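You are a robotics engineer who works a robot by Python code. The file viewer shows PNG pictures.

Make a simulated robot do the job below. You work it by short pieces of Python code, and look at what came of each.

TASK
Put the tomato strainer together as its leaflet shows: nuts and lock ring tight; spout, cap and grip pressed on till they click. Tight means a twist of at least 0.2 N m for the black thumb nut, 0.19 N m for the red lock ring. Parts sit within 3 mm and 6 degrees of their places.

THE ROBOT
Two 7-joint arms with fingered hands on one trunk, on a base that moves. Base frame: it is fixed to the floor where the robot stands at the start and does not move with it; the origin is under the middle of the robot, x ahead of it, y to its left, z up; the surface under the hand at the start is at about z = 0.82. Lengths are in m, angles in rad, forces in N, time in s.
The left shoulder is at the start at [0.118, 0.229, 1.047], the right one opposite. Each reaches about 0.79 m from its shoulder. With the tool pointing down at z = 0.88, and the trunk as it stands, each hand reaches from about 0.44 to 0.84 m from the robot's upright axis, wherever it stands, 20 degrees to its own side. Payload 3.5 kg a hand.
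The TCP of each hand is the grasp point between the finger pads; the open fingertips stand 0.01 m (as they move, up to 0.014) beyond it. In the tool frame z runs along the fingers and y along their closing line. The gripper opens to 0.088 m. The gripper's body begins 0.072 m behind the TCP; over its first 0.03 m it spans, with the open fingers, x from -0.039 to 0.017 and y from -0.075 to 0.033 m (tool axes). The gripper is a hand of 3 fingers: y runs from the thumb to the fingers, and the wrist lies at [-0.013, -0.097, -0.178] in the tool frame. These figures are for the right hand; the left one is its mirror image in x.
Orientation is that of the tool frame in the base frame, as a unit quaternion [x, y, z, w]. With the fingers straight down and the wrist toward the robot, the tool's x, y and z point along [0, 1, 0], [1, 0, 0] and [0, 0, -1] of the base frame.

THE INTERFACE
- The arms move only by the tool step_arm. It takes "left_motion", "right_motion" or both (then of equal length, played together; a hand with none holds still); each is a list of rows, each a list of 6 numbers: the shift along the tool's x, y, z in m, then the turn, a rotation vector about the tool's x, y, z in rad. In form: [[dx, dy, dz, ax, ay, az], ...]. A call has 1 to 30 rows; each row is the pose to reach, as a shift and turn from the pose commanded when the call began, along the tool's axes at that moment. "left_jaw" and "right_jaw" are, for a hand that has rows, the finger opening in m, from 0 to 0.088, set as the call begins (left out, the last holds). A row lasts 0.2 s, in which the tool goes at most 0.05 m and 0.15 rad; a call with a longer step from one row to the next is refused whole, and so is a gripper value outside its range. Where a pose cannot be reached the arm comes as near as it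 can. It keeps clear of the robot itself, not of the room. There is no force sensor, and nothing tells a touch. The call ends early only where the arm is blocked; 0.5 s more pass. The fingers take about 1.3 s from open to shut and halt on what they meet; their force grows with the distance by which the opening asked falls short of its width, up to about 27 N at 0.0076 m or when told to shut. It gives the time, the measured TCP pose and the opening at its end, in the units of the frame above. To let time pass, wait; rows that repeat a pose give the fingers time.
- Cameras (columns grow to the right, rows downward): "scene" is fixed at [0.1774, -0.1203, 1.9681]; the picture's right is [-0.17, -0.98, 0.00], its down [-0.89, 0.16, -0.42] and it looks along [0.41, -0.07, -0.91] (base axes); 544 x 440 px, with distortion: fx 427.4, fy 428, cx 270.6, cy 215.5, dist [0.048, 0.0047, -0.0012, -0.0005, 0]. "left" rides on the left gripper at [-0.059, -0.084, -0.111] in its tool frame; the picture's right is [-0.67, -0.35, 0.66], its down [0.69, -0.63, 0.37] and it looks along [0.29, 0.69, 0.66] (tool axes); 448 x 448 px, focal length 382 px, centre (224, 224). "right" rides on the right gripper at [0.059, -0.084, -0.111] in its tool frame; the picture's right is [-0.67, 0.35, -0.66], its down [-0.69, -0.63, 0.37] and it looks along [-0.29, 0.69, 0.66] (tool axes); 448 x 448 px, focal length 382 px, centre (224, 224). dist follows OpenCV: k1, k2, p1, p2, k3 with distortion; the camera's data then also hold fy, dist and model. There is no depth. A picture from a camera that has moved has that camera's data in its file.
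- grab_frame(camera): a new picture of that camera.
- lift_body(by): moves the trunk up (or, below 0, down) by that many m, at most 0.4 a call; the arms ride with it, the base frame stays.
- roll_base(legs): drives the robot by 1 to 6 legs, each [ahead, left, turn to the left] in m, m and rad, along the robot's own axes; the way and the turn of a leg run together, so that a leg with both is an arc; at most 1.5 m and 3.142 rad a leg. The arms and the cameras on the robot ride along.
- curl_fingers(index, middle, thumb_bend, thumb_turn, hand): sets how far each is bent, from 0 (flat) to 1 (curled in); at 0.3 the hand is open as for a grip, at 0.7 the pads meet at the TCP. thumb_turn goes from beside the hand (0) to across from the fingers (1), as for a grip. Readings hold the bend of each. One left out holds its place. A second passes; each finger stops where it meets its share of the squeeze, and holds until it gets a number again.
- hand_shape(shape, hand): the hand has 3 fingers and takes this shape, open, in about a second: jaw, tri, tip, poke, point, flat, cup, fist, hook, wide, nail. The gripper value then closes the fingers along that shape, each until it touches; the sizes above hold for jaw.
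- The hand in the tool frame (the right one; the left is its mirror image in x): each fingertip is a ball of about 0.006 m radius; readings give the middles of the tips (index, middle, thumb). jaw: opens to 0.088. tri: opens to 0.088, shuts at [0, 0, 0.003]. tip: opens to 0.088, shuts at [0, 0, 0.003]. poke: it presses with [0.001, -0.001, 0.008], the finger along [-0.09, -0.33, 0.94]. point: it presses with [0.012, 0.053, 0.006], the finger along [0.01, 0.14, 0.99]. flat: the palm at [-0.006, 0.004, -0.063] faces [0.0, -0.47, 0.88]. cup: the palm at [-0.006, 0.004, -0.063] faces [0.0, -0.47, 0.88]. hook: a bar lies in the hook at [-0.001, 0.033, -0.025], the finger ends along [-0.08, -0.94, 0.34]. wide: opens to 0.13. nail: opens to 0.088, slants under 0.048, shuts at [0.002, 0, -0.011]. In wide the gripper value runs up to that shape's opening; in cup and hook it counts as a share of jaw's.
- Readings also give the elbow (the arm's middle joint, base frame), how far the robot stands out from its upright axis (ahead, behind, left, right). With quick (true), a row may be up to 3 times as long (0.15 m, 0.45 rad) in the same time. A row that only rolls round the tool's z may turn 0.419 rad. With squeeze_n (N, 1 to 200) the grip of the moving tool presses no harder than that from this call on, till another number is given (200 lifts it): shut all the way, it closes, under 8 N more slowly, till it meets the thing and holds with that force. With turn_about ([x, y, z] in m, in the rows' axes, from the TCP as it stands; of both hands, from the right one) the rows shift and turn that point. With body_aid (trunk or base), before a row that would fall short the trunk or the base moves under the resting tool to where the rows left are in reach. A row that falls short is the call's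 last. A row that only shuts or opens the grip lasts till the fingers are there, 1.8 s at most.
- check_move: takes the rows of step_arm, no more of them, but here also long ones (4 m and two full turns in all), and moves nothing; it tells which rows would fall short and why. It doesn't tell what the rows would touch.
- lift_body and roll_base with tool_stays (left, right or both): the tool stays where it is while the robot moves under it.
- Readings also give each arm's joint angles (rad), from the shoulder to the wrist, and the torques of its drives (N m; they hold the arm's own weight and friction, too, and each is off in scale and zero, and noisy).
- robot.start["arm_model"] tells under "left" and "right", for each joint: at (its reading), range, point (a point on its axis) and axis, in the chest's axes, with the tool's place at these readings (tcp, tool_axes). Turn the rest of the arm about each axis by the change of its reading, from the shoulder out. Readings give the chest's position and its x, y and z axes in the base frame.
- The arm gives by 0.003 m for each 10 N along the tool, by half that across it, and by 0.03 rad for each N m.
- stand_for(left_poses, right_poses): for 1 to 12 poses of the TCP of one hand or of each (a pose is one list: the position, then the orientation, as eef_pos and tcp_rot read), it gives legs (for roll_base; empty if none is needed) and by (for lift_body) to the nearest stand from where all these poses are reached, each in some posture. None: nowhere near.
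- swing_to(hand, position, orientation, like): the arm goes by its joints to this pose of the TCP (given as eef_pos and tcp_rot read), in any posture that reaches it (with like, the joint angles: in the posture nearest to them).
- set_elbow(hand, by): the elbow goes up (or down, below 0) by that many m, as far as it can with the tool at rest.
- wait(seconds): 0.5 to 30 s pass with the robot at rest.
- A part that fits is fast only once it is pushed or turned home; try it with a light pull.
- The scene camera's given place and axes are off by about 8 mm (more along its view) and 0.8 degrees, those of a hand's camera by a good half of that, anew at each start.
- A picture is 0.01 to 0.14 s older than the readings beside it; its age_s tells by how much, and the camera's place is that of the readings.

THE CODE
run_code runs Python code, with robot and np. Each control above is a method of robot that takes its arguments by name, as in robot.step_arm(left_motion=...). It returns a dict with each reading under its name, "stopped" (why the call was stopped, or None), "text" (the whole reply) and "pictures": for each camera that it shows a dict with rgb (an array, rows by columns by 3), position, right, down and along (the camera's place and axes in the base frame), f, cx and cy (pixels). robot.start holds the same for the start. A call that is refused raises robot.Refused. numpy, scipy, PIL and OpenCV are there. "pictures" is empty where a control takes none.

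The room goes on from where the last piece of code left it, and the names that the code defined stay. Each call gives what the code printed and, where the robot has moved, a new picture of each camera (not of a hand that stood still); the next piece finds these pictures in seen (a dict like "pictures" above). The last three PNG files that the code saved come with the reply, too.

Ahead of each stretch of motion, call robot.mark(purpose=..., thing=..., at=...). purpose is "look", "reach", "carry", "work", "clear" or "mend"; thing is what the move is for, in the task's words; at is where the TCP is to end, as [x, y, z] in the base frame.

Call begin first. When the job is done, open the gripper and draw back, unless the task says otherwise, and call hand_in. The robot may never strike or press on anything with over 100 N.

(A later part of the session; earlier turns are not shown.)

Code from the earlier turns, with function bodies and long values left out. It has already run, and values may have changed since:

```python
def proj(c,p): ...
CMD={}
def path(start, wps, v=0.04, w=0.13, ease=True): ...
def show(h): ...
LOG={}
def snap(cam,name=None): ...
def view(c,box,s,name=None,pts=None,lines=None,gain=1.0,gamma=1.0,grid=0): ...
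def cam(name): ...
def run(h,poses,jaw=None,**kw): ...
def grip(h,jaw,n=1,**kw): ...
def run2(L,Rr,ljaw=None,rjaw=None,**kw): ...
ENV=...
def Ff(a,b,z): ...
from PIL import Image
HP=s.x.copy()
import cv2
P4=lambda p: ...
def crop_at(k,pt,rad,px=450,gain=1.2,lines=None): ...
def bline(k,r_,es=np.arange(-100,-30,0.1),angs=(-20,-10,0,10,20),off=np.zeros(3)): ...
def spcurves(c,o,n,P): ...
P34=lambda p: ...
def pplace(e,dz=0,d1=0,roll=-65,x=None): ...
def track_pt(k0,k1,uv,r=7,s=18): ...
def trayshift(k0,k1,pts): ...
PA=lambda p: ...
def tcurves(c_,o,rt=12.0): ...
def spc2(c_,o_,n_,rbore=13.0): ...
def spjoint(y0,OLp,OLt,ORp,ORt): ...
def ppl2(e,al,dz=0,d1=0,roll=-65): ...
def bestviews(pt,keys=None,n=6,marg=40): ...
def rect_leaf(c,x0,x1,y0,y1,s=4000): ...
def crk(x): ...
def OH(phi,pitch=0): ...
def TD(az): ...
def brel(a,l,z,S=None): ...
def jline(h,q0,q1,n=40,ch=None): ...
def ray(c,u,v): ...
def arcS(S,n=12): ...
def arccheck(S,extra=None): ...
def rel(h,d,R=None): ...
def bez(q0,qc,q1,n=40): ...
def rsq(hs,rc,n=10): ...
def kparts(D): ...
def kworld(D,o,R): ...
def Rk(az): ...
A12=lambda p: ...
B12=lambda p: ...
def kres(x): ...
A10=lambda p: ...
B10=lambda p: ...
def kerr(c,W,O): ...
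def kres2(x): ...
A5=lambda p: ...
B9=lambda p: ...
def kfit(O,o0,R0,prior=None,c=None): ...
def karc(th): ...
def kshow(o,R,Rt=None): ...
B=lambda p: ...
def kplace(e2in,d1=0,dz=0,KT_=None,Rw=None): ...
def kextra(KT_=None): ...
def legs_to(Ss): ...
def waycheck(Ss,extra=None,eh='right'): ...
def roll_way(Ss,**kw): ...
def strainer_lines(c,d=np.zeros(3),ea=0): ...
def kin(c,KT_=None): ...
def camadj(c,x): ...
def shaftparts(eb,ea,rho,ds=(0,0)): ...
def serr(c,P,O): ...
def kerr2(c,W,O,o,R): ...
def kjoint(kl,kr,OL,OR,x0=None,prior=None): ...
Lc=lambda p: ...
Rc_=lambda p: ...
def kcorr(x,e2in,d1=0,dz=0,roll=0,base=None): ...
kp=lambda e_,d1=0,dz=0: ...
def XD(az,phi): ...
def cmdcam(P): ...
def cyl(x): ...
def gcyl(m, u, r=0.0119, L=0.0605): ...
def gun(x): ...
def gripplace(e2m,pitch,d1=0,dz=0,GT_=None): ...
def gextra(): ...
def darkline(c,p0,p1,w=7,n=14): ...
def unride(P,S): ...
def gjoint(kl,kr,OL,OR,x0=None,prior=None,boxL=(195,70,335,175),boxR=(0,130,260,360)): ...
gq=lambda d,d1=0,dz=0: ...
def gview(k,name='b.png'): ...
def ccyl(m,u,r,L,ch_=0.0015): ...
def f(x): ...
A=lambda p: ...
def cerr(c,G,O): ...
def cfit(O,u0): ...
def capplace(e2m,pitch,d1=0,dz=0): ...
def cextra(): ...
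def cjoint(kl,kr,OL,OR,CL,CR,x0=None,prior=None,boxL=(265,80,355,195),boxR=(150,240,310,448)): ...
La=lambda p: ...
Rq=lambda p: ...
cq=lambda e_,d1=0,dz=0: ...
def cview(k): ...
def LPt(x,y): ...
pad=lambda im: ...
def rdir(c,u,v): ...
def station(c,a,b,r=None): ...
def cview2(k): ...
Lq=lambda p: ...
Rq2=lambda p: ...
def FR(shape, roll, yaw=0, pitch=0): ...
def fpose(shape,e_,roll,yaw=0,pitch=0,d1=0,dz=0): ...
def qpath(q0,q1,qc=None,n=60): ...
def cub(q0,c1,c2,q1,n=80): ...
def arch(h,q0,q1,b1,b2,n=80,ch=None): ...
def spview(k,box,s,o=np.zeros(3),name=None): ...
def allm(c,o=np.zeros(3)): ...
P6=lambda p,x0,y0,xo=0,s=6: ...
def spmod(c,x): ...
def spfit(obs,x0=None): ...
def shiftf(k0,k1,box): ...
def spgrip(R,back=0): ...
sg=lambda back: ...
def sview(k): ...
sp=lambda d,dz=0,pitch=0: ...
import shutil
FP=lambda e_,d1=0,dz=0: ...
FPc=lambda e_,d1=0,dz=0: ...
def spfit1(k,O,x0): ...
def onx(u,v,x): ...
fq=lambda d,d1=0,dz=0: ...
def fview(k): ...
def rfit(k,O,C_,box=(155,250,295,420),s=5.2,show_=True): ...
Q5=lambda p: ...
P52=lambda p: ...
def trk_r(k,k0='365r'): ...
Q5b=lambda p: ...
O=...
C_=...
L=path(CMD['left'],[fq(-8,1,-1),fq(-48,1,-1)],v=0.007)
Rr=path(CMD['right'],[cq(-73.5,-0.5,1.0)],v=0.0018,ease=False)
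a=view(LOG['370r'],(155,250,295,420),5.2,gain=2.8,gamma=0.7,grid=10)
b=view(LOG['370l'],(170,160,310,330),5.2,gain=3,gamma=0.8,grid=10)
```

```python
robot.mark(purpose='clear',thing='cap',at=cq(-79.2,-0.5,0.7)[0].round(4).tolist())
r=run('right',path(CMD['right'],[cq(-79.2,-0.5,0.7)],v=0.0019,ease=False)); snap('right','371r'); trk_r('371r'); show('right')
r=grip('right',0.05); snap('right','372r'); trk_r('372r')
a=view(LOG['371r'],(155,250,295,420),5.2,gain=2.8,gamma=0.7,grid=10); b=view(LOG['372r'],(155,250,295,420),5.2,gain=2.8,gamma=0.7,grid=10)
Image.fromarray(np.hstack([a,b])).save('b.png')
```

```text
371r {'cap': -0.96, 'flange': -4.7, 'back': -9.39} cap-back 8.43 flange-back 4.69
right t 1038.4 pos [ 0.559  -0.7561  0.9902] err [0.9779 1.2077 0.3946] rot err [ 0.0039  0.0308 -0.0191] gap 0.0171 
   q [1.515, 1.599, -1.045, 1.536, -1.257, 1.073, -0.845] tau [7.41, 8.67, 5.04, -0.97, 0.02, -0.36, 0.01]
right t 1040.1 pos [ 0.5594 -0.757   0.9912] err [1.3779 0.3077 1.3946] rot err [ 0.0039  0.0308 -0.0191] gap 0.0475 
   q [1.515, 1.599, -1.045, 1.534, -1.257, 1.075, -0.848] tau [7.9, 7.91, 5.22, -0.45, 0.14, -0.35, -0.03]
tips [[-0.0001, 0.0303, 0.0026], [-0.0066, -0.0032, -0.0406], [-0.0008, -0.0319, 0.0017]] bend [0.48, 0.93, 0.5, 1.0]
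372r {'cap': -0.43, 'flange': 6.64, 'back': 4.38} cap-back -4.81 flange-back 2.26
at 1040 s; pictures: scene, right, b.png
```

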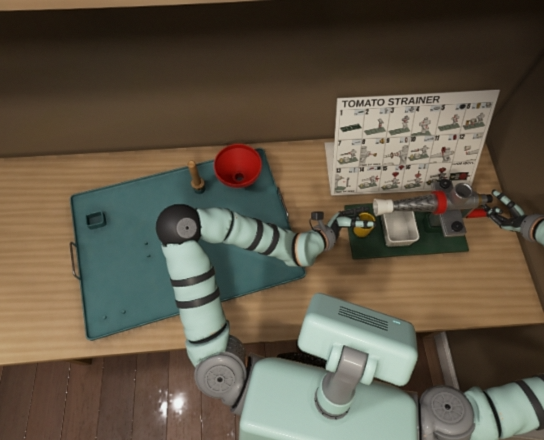

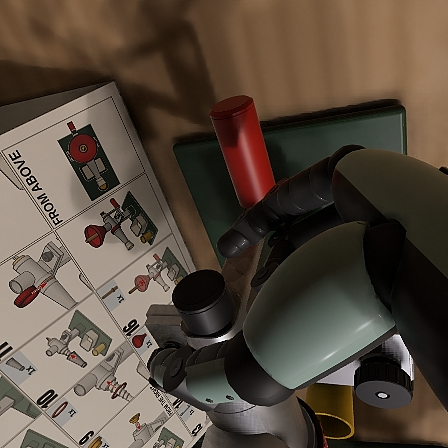

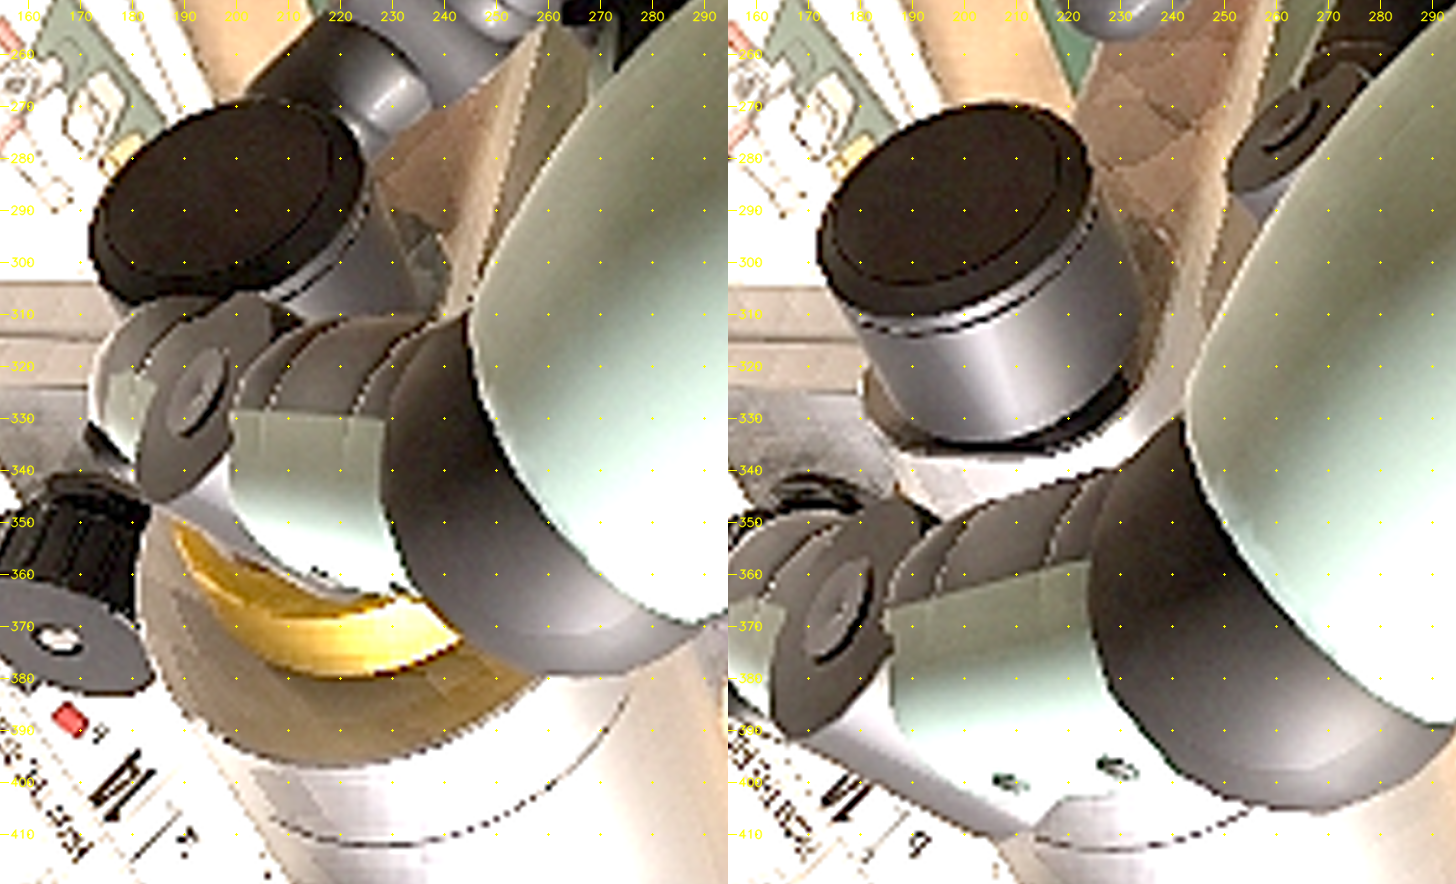

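```python
ims=[]
for k in ['193r','194r','195r','196r','196l','197l','198l','199l']:
    if k not in LOG: continue
    im=view(LOG[k],(0,0,448,448),0.92,gain=1.3); cv2.putText(im,k,(5,20),0,0.7,(255,255,0),2); ims.append(im[:408,:408])
while len(ims)<8: ims.append(ims[-1]*0)
Image.fromarray(np.vstack([np.hstack(ims[i:i+4]) for i in (0,4)])).save('a.png')
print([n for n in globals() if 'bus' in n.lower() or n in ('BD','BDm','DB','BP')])
print(bestviews(LPt(-0.18,-0.09),n=25,marg=35)); print(bestviews(LPt(-0.105,-0.02),n=25,marg=35))
```

```text
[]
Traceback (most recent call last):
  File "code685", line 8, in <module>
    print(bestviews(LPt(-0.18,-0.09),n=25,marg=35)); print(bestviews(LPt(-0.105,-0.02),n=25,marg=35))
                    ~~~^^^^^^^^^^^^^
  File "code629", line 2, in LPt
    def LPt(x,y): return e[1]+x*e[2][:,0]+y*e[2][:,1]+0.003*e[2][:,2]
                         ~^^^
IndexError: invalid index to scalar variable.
at 1040 s; pictures: a.png
```

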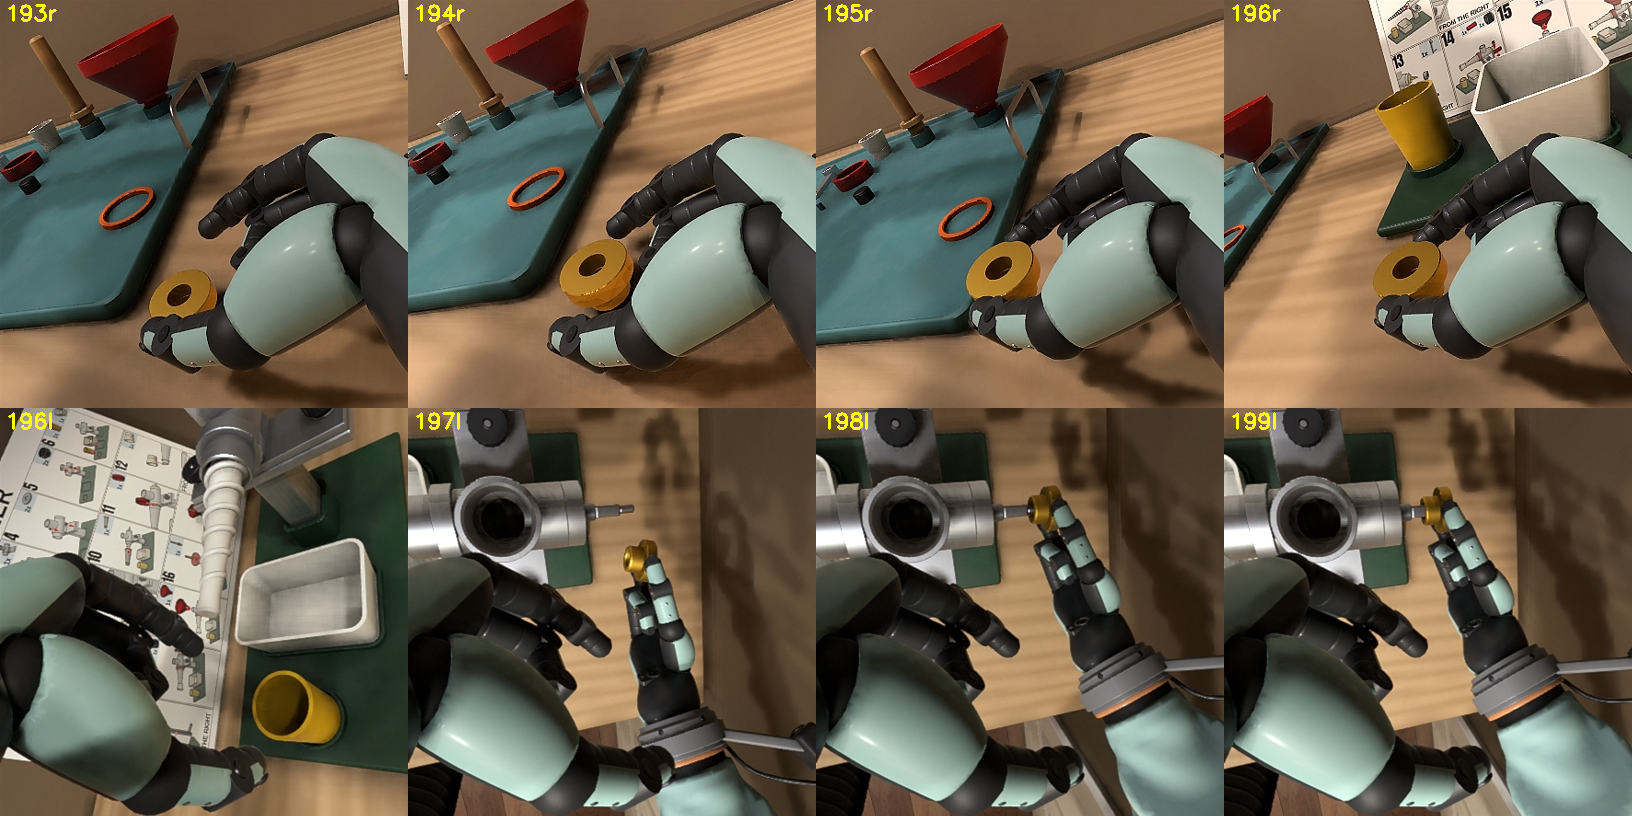

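```python
EL=ENV['leaflet']
def LPt(x,y): return EL[1]+x*EL[2][:,0]+y*EL[2][:,1]+0.003*EL[2][:,2]
ims=[]
for k in ['197l','198l','199l','200l','201l','203l']:
    if k not in LOG: continue
    c=cam(k); L=[(proj(c,np.array([Ff(0,e_,33+0),Ff(30,e_,33)])),1) for e_ in (-39,-51,-60,-70,-80,-90,-100,-110)]
    im=view(c,(170,70,290,190),4.5,gain=1.4,lines=L); cv2.putText(im,k,(5,20),0,0.7,(255,255,0),2); ims.append(im)
while len(ims)<6: ims.append(ims[-1]*0)
Image.fromarray(np.vstack([np.hstack(ims[i:i+3]) for i in (0,3)])).save('a.png')
print(bestviews(LPt(-0.18,-0.09),n=40,marg=30)); print(bestviews(LPt(-0.105,-0.02),n=30,marg=35))
```

```text
[(0.272, '223l', array([126.,  48.])), (0.273, '165l', array([ 53., 287.])), (0.274, '164l', array([ 56., 286.])), (0.282, 'v0', array([ 54., 216.])), (0.285, '163l', array([ 84., 298.])), (0.293, '291l', array([ 43., 124.])), (0.298, '229l', array([117.,  30.])), (0.304, '289l', array([ 76., 153.])), (0.304, '290l', array([ 76., 154.])), (0.305, '222l', array([ 51., 166.])), (0.307, '227l', array([133.,  42.])), (0.307, '228l', array([133.,  42.])), (0.316, '252l', array([ 93., 187.])), (0.33, '245l', array([200., 240.])), (0.334, '234l', array([109., 248.])), (0.345, '169l', array([211., 242.])), (0.347, '10r', array([152., 417.])), (0.347, '246l', array([ 46., 294.])), (0.349, '247l', array([ 31., 299.])), (0.353, '192r', array([411.,  79.])), (0.354, '205l', array([190., 266.])), (0.355, '159l', array([195., 379.])), (0.355, '180l', array([180., 268.])), (0.364, '170l', array([105., 295.])), (0.364, '172l', array([ 98., 295.])), (0.365, '171l', array([ 95., 297.])), (0.365, '204l', array([215., 262.])), (0.377, '173l', array([144., 294.])), (0.377, '174l', array([144., 294.])), (0.379, '175l', array([158., 311.])), (0.38, '177l',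 array([153., 311.])), (0.381, '176l', array([141., 319.])), (0.382, '178l', array([132., 311.])), (0.387, '181l', array([142., 312.])), (0.391, '196l', array([180., 360.])), (0.392, '182l', array([138., 316.])), (0.393, '179l', array([114., 323.])), (0.394, '183l', array([137., 320.])), (0.409, '319r', array([323., 198.])), (0.42, '192l', array([281., 113.]))]
[(0.28, 'v0', array([204., 217.])), (0.286, '297l', array([158.,  70.])), (0.287, '293l', array([163.,  70.])), (0.288, '294l', array([158.,  68.])), (0.288, '295l', array([157.,  71.])), (0.289, '296l', array([164.,  67.])), (0.292, '292l', array([169.,  71.])), (0.294, '163l', array([ 36., 156.])), (0.296, '291l', array([184.,  77.])), (0.299, '252l', array([178.,  84.])), (0.3, '222l', array([167.,  84.])), (0.301, '289l', array([196.,  82.])), (0.301, '290l', array([197.,  84.])), (0.31, '169l', array([205., 127.])), (0.316, '246l', array([103., 183.])), (0.317, '205l', array([184., 155.])), (0.317, '247l', array([ 89., 187.])), (0.318, '180l', array([174., 157.])), (0.319, '248l', array([ 74., 193.])), (0.322, '245l', array([248., 127.])), (0.325, '171l', array([121., 189.])), (0.327, '170l', array([137., 188.])), (0.327, '172l', array([134., 189.])), (0.327, '234l', array([195., 161.])), (0.329, '204l', array([213., 155.])), (0.331, '235l', array([ 47., 169.])), (0.332, '173l', array([147., 191.])), (0.332, '174l', array([147., 192.])), (0.334, '177l', array([142., 209.])), (0.335, '175l', array([143., 209.]))]
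at 1040 s; pictures: a.png
```

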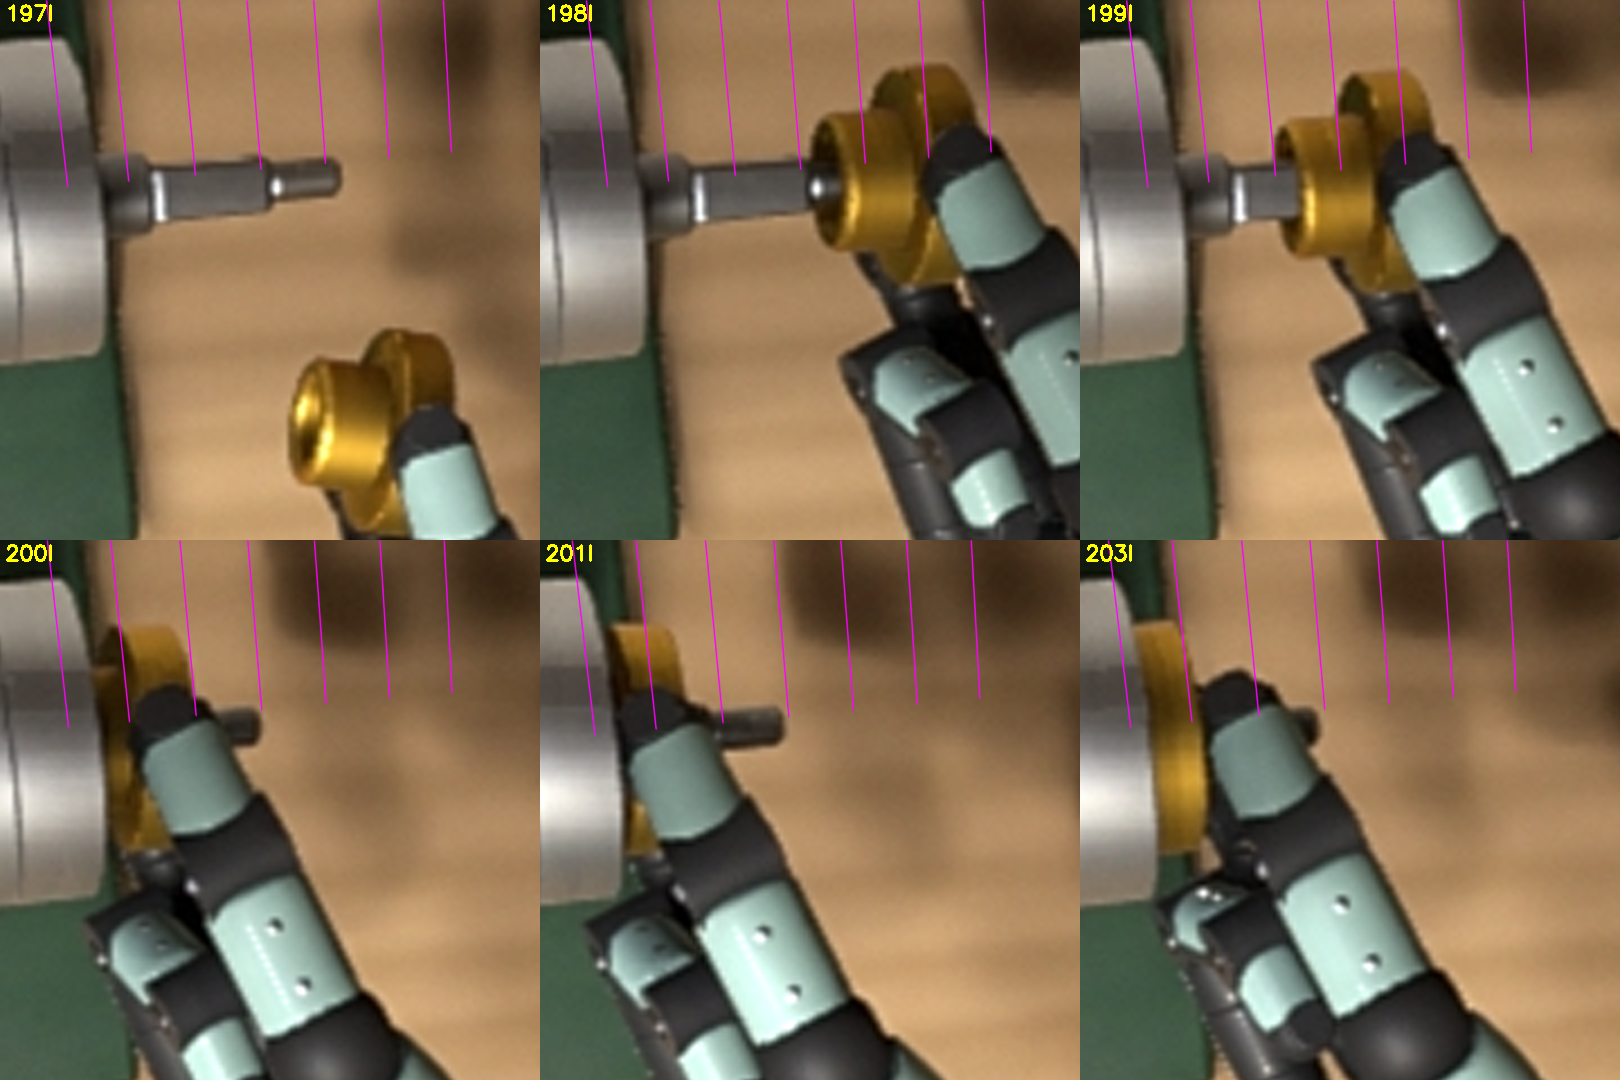

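```python
def stackleaf(x0,x1,y0,y1,s=14000,ref='v0',nmax=40,thr=0.86):
    ks=[b[1] for b in bestviews(LPt((x0+x1)/2,(y0+y1)/2),n=90,marg=25) if b[0]<0.40]
    g=lambda im:cv2.GaussianBlur(cv2.cvtColor(im,cv2.COLOR_RGB2GRAY).astype(np.float32),(0,0),3)
    R0=rect_leaf(cam(ref),x0,x1,y0,y1,s); A=g(R0); m=0.008; mp=int(m*s); acc=[];used=[]
    for k in ks:
        try:
            I=rect_leaf(cam(k),x0-m,x1+m,y0-m,y1+m,s); B=g(I); t=cv2.matchTemplate(B,A,cv2.TM_CCOEFF_NORMED); j,i=np.unravel_index(t.argmax(),t.shape)
            if t.max()<0.7: continue
            W=np.array([[1,0,i],[0,1,j]],np.float32); cc,W=cv2.findTransformECC(A,B,W,cv2.MOTION_AFFINE,(3,40,1e-4),None,5)
            if cc<thr: continue
            J=cv2.warpAffine(I,W,(A.shape[1],A.shape[0]),flags=cv2.INTER_CUBIC+cv2.WARP_INVERSE_MAP).astype(np.float32); J*=200/np.percentile(J,80,axis=(0,1)); acc.append(J); used.append(k)
        except Exception as ex: pass
        if len(acc)>=nmax: break
    M=np.mean(acc,0); M=M+1.2*(M-cv2.GaussianBlur(M,(0,0),9)); print(len(used),used); return np.clip(M,0,255).astype(np.uint8)
p13=stackleaf(-0.205,-0.135,-0.125,-0.06); Image.fromarray(p13).save('a.png')
p8=stackleaf(-0.14,-0.07,-0.05,0.015); Image.fromarray(p8).save('b.png')
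```

```text
1 ['v0']
1 ['v0']
at 1040 s; pictures: a.png, b.png
```

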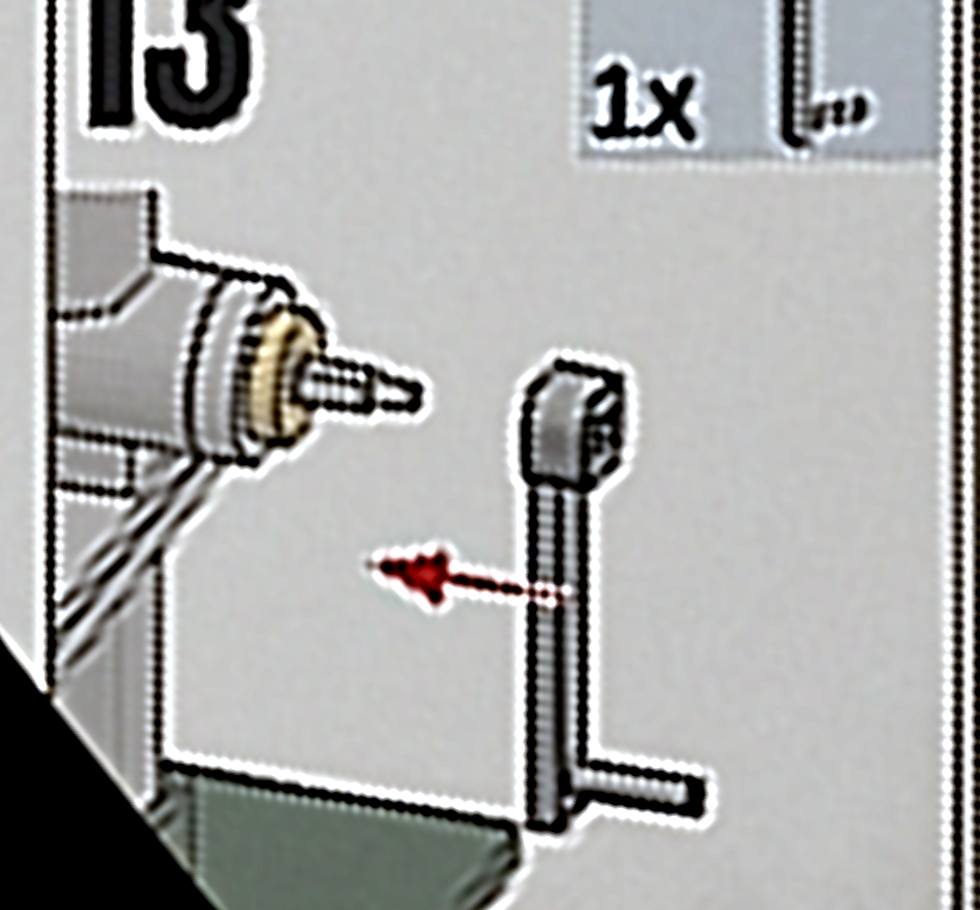

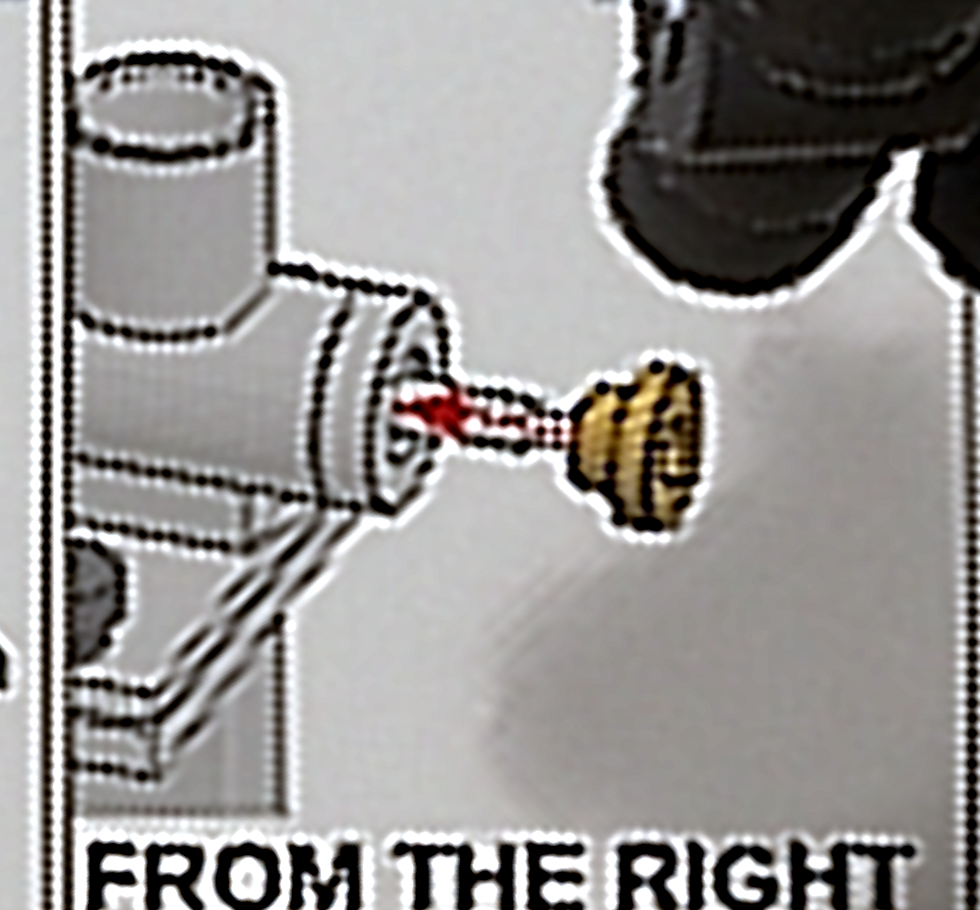

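```python
def stackleaf(x0,x1,y0,y1,s=14000,ref='v0',nmax=40,thr=0.8,dmax=0.42,sh=1.0):
    ks=[b[1] for b in bestviews(LPt((x0+x1)/2,(y0+y1)/2),n=150,marg=18) if b[0]<dmax]
    def g(im):
        G=cv2.cvtColor(im,cv2.COLOR_RGB2GRAY).astype(np.float32); return cv2.GaussianBlur(G,(0,0),7)/(cv2.GaussianBlur(G,(0,0),80)+10)
    A=g(rect_leaf(cam(ref),x0-0.006,x1+0.006,y0-0.006,y1+0.006,s))[84:-84,84:-84].copy(); m=0.014; acc=[];used=[]
    for k in ks:
        try:
            I=rect_leaf(cam(k),x0-m,x1+m,y0-m,y1+m,s); B=g(I); t=cv2.matchTemplate(B,A,cv2.TM_CCOEFF_NORMED); j,i=np.unravel_index(t.argmax(),t.shape)
            if t.max()<0.6: continue
            W=np.array([[1,0,i],[0,1,j]],np.float32); cc,W=cv2.findTransformECC(A,B,W,cv2.MOTION_AFFINE,(3,40,1e-4),None,5)
            if cc<thr: continue
            J=cv2.warpAffine(I,W,(A.shape[1],A.shape[0]),flags=cv2.INTER_CUBIC+cv2.WARP_INVERSE_MAP).astype(np.float32); J*=200/np.percentile(J,80,axis=(0,1)); acc.append(J); used.append((k,round(cc,2)))
        except Exception as ex: pass
        if len(acc)>=nmax: break
    M=np.median(acc,0).astype(np.float32); M=M+sh*(M-cv2.GaussianBlur(M,(0,0),9)); print(len(used),used); return np.clip(M,0,255).astype(np.uint8)
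p13=stackleaf(-0.203,-0.152,-0.102,-0.072); Image.fromarray(cv2.resize(p13,None,fx=2,fy=2,interpolation=cv2.INTER_CUBIC)).save('a.png')
```

```text
3 [('v0', 1.0), ('227l', 0.88), ('228l', 0.88)]
at 1040 s; pictures: a.png
```

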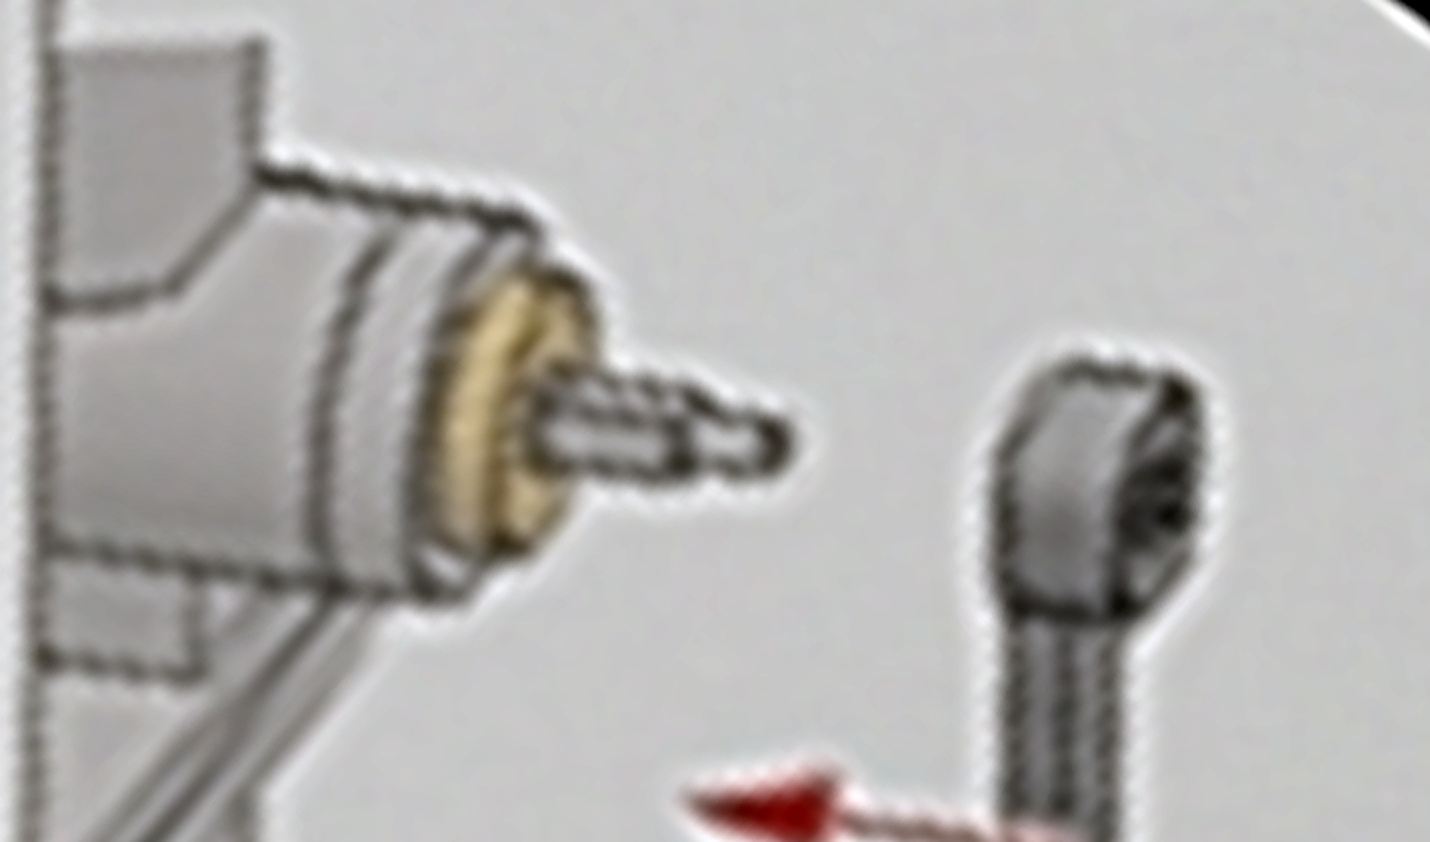

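```python
print(bestviews(np.array([0.826,-0.144,0.88]),n=30,marg=60))
ims=[]
for k in ['331r','332r','334r','303r','304r','193r']:
    c=cam(k); u,v=np.ravel(proj(c,np.array([0.826,-0.144,0.88]))); im=view(c,(u-110,v-110,u+110,v+110),2.5,gain=1.6,gamma=0.8); cv2.putText(im,k,(5,20),0,0.7,(255,255,0),2); ims.append(im[:545,:545])
Image.fromarray(np.vstack([np.hstack(ims[i:i+3]) for i in (0,3)])).save('a.png')
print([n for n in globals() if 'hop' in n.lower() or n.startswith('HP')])
```

```text
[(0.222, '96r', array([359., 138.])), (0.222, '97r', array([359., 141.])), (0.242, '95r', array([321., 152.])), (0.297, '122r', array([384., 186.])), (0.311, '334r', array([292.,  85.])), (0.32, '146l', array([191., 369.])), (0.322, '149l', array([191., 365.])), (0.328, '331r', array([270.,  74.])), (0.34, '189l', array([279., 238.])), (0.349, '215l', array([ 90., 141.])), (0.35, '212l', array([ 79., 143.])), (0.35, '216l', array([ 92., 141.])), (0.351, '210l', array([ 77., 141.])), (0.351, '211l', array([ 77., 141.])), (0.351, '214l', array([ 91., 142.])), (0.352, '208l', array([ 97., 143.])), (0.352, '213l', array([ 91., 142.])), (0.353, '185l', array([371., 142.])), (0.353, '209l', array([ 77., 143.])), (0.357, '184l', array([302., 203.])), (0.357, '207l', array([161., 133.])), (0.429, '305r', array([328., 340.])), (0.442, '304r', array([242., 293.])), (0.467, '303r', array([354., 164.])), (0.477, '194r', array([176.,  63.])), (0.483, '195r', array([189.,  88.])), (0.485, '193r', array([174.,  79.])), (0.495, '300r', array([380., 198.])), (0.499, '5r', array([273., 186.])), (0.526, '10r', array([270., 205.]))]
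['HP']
at 1040 s; pictures: a.png
```

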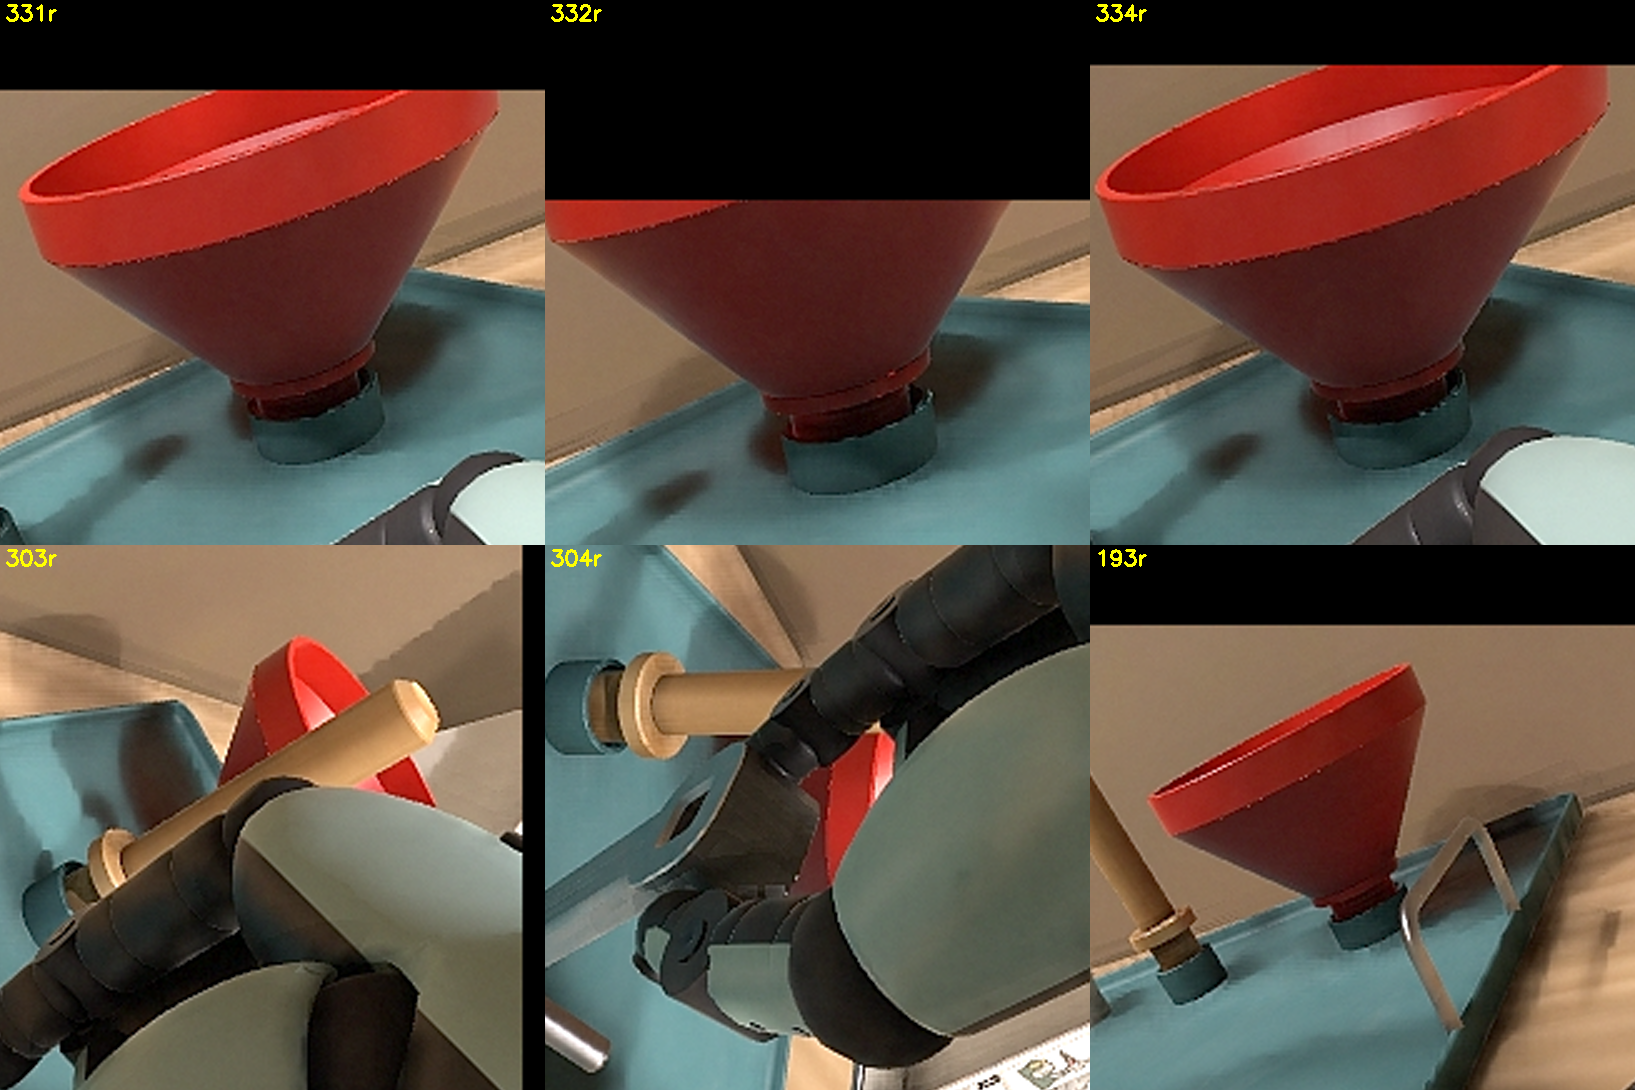

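```python
ks=[k for k in LOG if isinstance(k,str) and k[:3].isdigit() and 143<=int(k[:3])<=160 and 'l' in k[3:]]
print(ks); ims=[]
for k in ks[:20]:
    im=view(LOG[k],(0,0,448,448),0.74,gain=1.3); cv2.putText(im,k,(5,20),0,0.7,(255,255,0),2); ims.append(im[:328,:328]); print(k,(LOG[k]['tips']*1e3).round(0).tolist())
while len(ims)<20: ims.append(ims[-1]*0)
Image.fromarray(np.vstack([np.hstack(ims[i:i+5]) for i in (0,5,10,15)])).save('a.png'); print(HP)
```

```text
['143l', '144l', '145l', '146l', '147l', '148la', '148lb', '148lc', '148ld', '149l', '150l', '151l', '152l', '153l', '154l', '155l', '156l', '157l', '158l', '159l', '160l']
143l [[-5.0, 49.0, 2.0], [9.0, 49.0, 3.0], [-0.0, -50.0, 1.0]]
144l [[-5.0, 59.0, -4.0], [9.0, 60.0, -2.0], [1.0, -59.0, -4.0]]
145l [[-5.0, 49.0, 2.0], [10.0, 45.0, 3.0], [0.0, -51.0, -0.0]]
146l [[-4.0, 10.0, 4.0], [9.0, 2.0, 3.0], [0.0, -14.0, 3.0]]
147l [[-5.0, 58.0, -2.0], [9.0, 58.0, -1.0], [-0.0, -59.0, -3.0]]
148la [[-5.0, 48.0, 3.0], [10.0, 41.0, 3.0], [0.0, -55.0, -1.0]]
148lb [[-6.0, 46.0, 3.0], [10.0, 41.0, 3.0], [0.0, -54.0, 0.0]]
148lc [[-6.0, 46.0, 3.0], [10.0, 41.0, 3.0], [-1.0, -52.0, 0.0]]
148ld [[-5.0, 47.0, 3.0], [10.0, 41.0, 3.0], [-1.0, -52.0, 0.0]]
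149l [[-5.0, 45.0, 3.0], [10.0, 41.0, 3.0], [0.0, -52.0, 2.0]]
150l [[-5.0, 46.0, 3.0], [9.0, 40.0, 4.0], [0.0, -54.0, 0.0]]
151l [[-5.0, 46.0, 3.0], [9.0, 40.0, 4.0], [0.0, -54.0, 0.0]]
152l [[-5.0, 46.0, 3.0], [9.0, 39.0, 4.0], [-1.0, -57.0, -1.0]]
153l [[-5.0, 46.0, 3.0], [9.0, 39.0, 4.0], [-1.0, -57.0, -1.0]]
154l [[-6.0, 46.0, 3.0], [9.0, 37.0, 3.0], [0.0, -57.0, -1.0]]
155l [[-5.0, 46.0, 3.0], [9.0, 40.0, 4.0], [1.0, -53.0, 0.0]]
156l [[-5.0, 45.0, 3.0], [8.0, 41.0, 4.0], [-0.0, -52.0, 1.0]]
157l [[-6.0, 45.0, 2.0], [10.0, 39.0, 4.0], [1.0, -54.0, -0.0]]
158l [[-5.0, 55.0, -1.0], [9.0, 54.0, 2.0], [1.0, -62.0, -4.0]]
159l [[-5.0, 56.0, -2.0], [9.0, 57.0, -0.0], [-0.0, -57.0, -2.0]]
[ 0.8368 -0.1196  0.9277  0.0687]
at 1040 s; pictures: a.png
```

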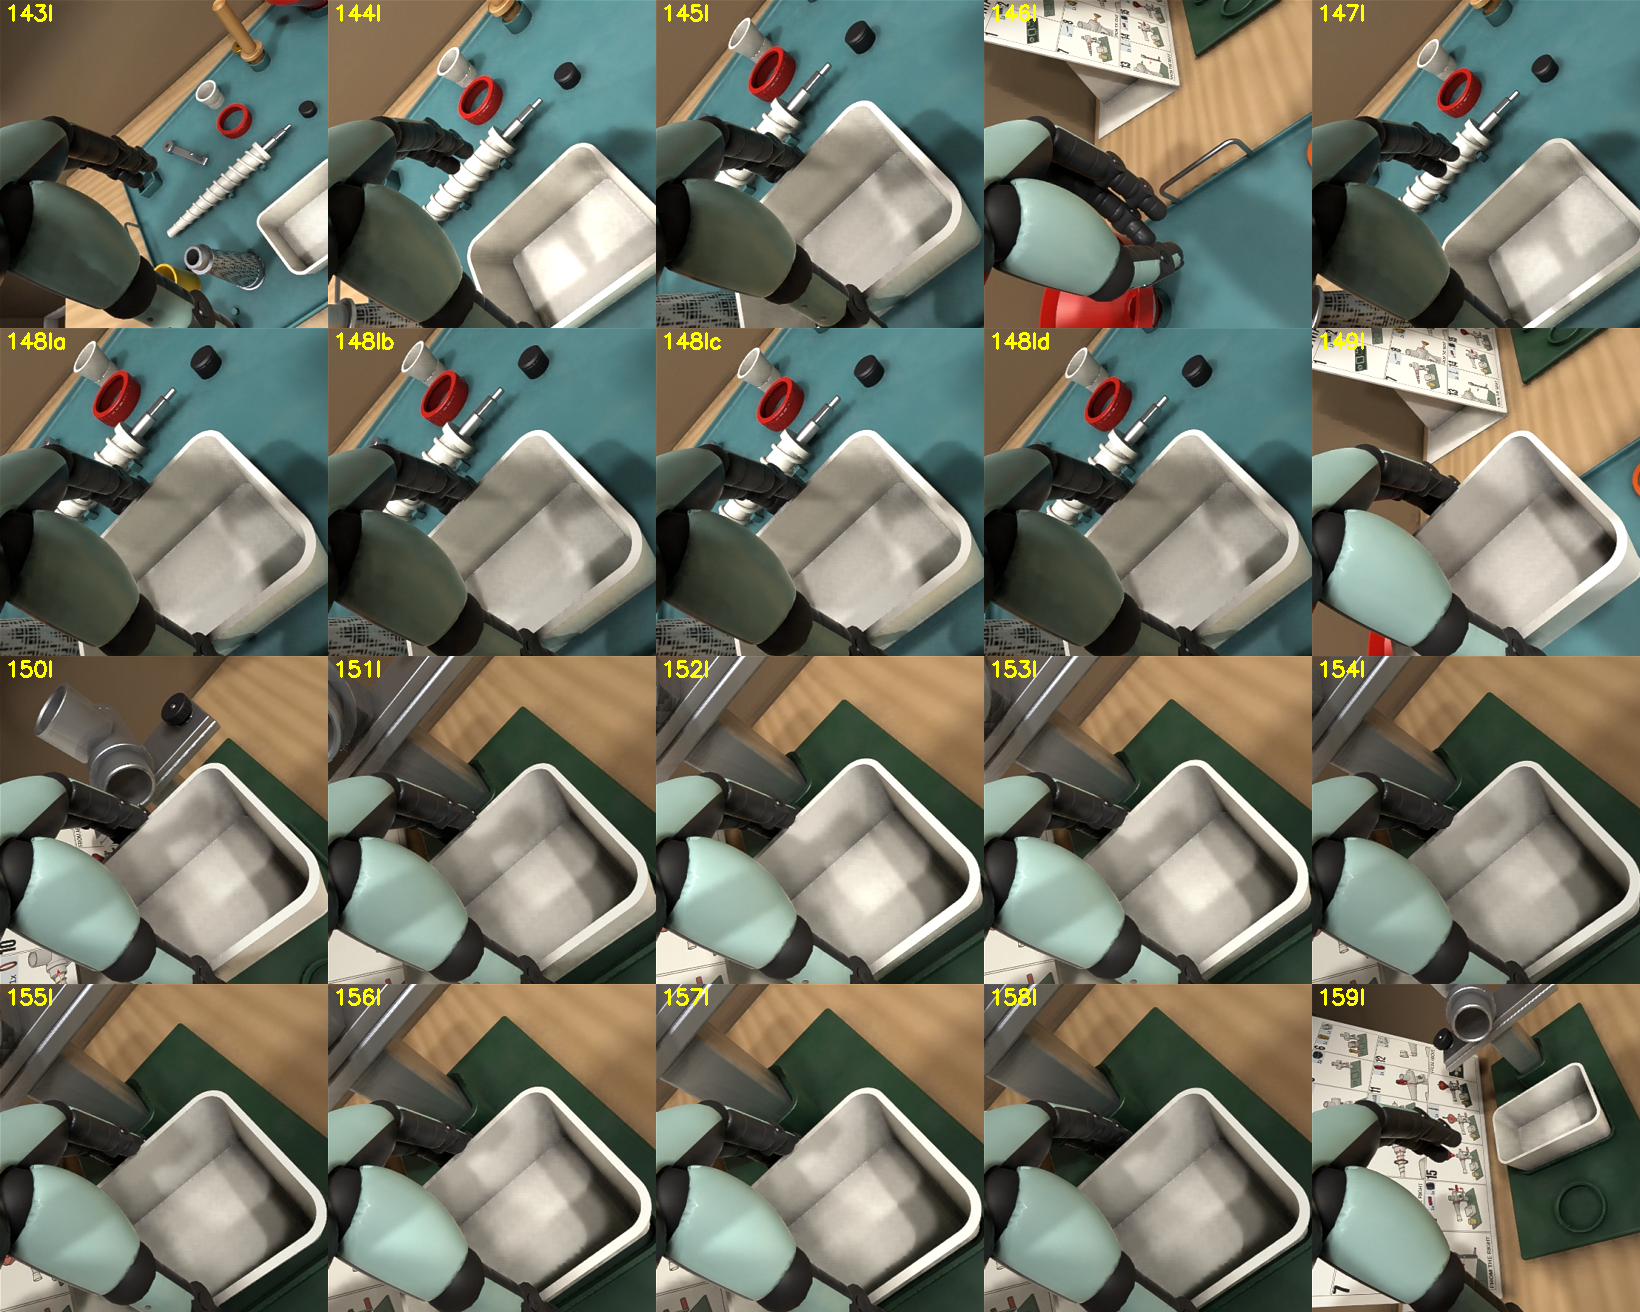

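```python
a=view(LOG['334r'],(175,0,400,175),4,gain=2.0,gamma=0.75,grid=20); b=view(LOG['189l'],(175,150,400,325),4,gain=1.8,gamma=0.75,grid=20)
Image.fromarray(np.hstack([a,b])).save('a.png')
a=view(LOG['96r'],(200,0,448,300),3,gain=1.8,gamma=0.75,grid=20); b=view(LOG['149l'],(60,290,308,448),3,gain=1.5,gamma=0.75,grid=20); b=np.pad(b,((0,a.shape[0]-b.shape[0]),(0,0),(0,0)))
Image.fromarray(np.hstack([a,b])).save('b.png')
```

```text
at 1040 s; pictures: a.png, b.png
```

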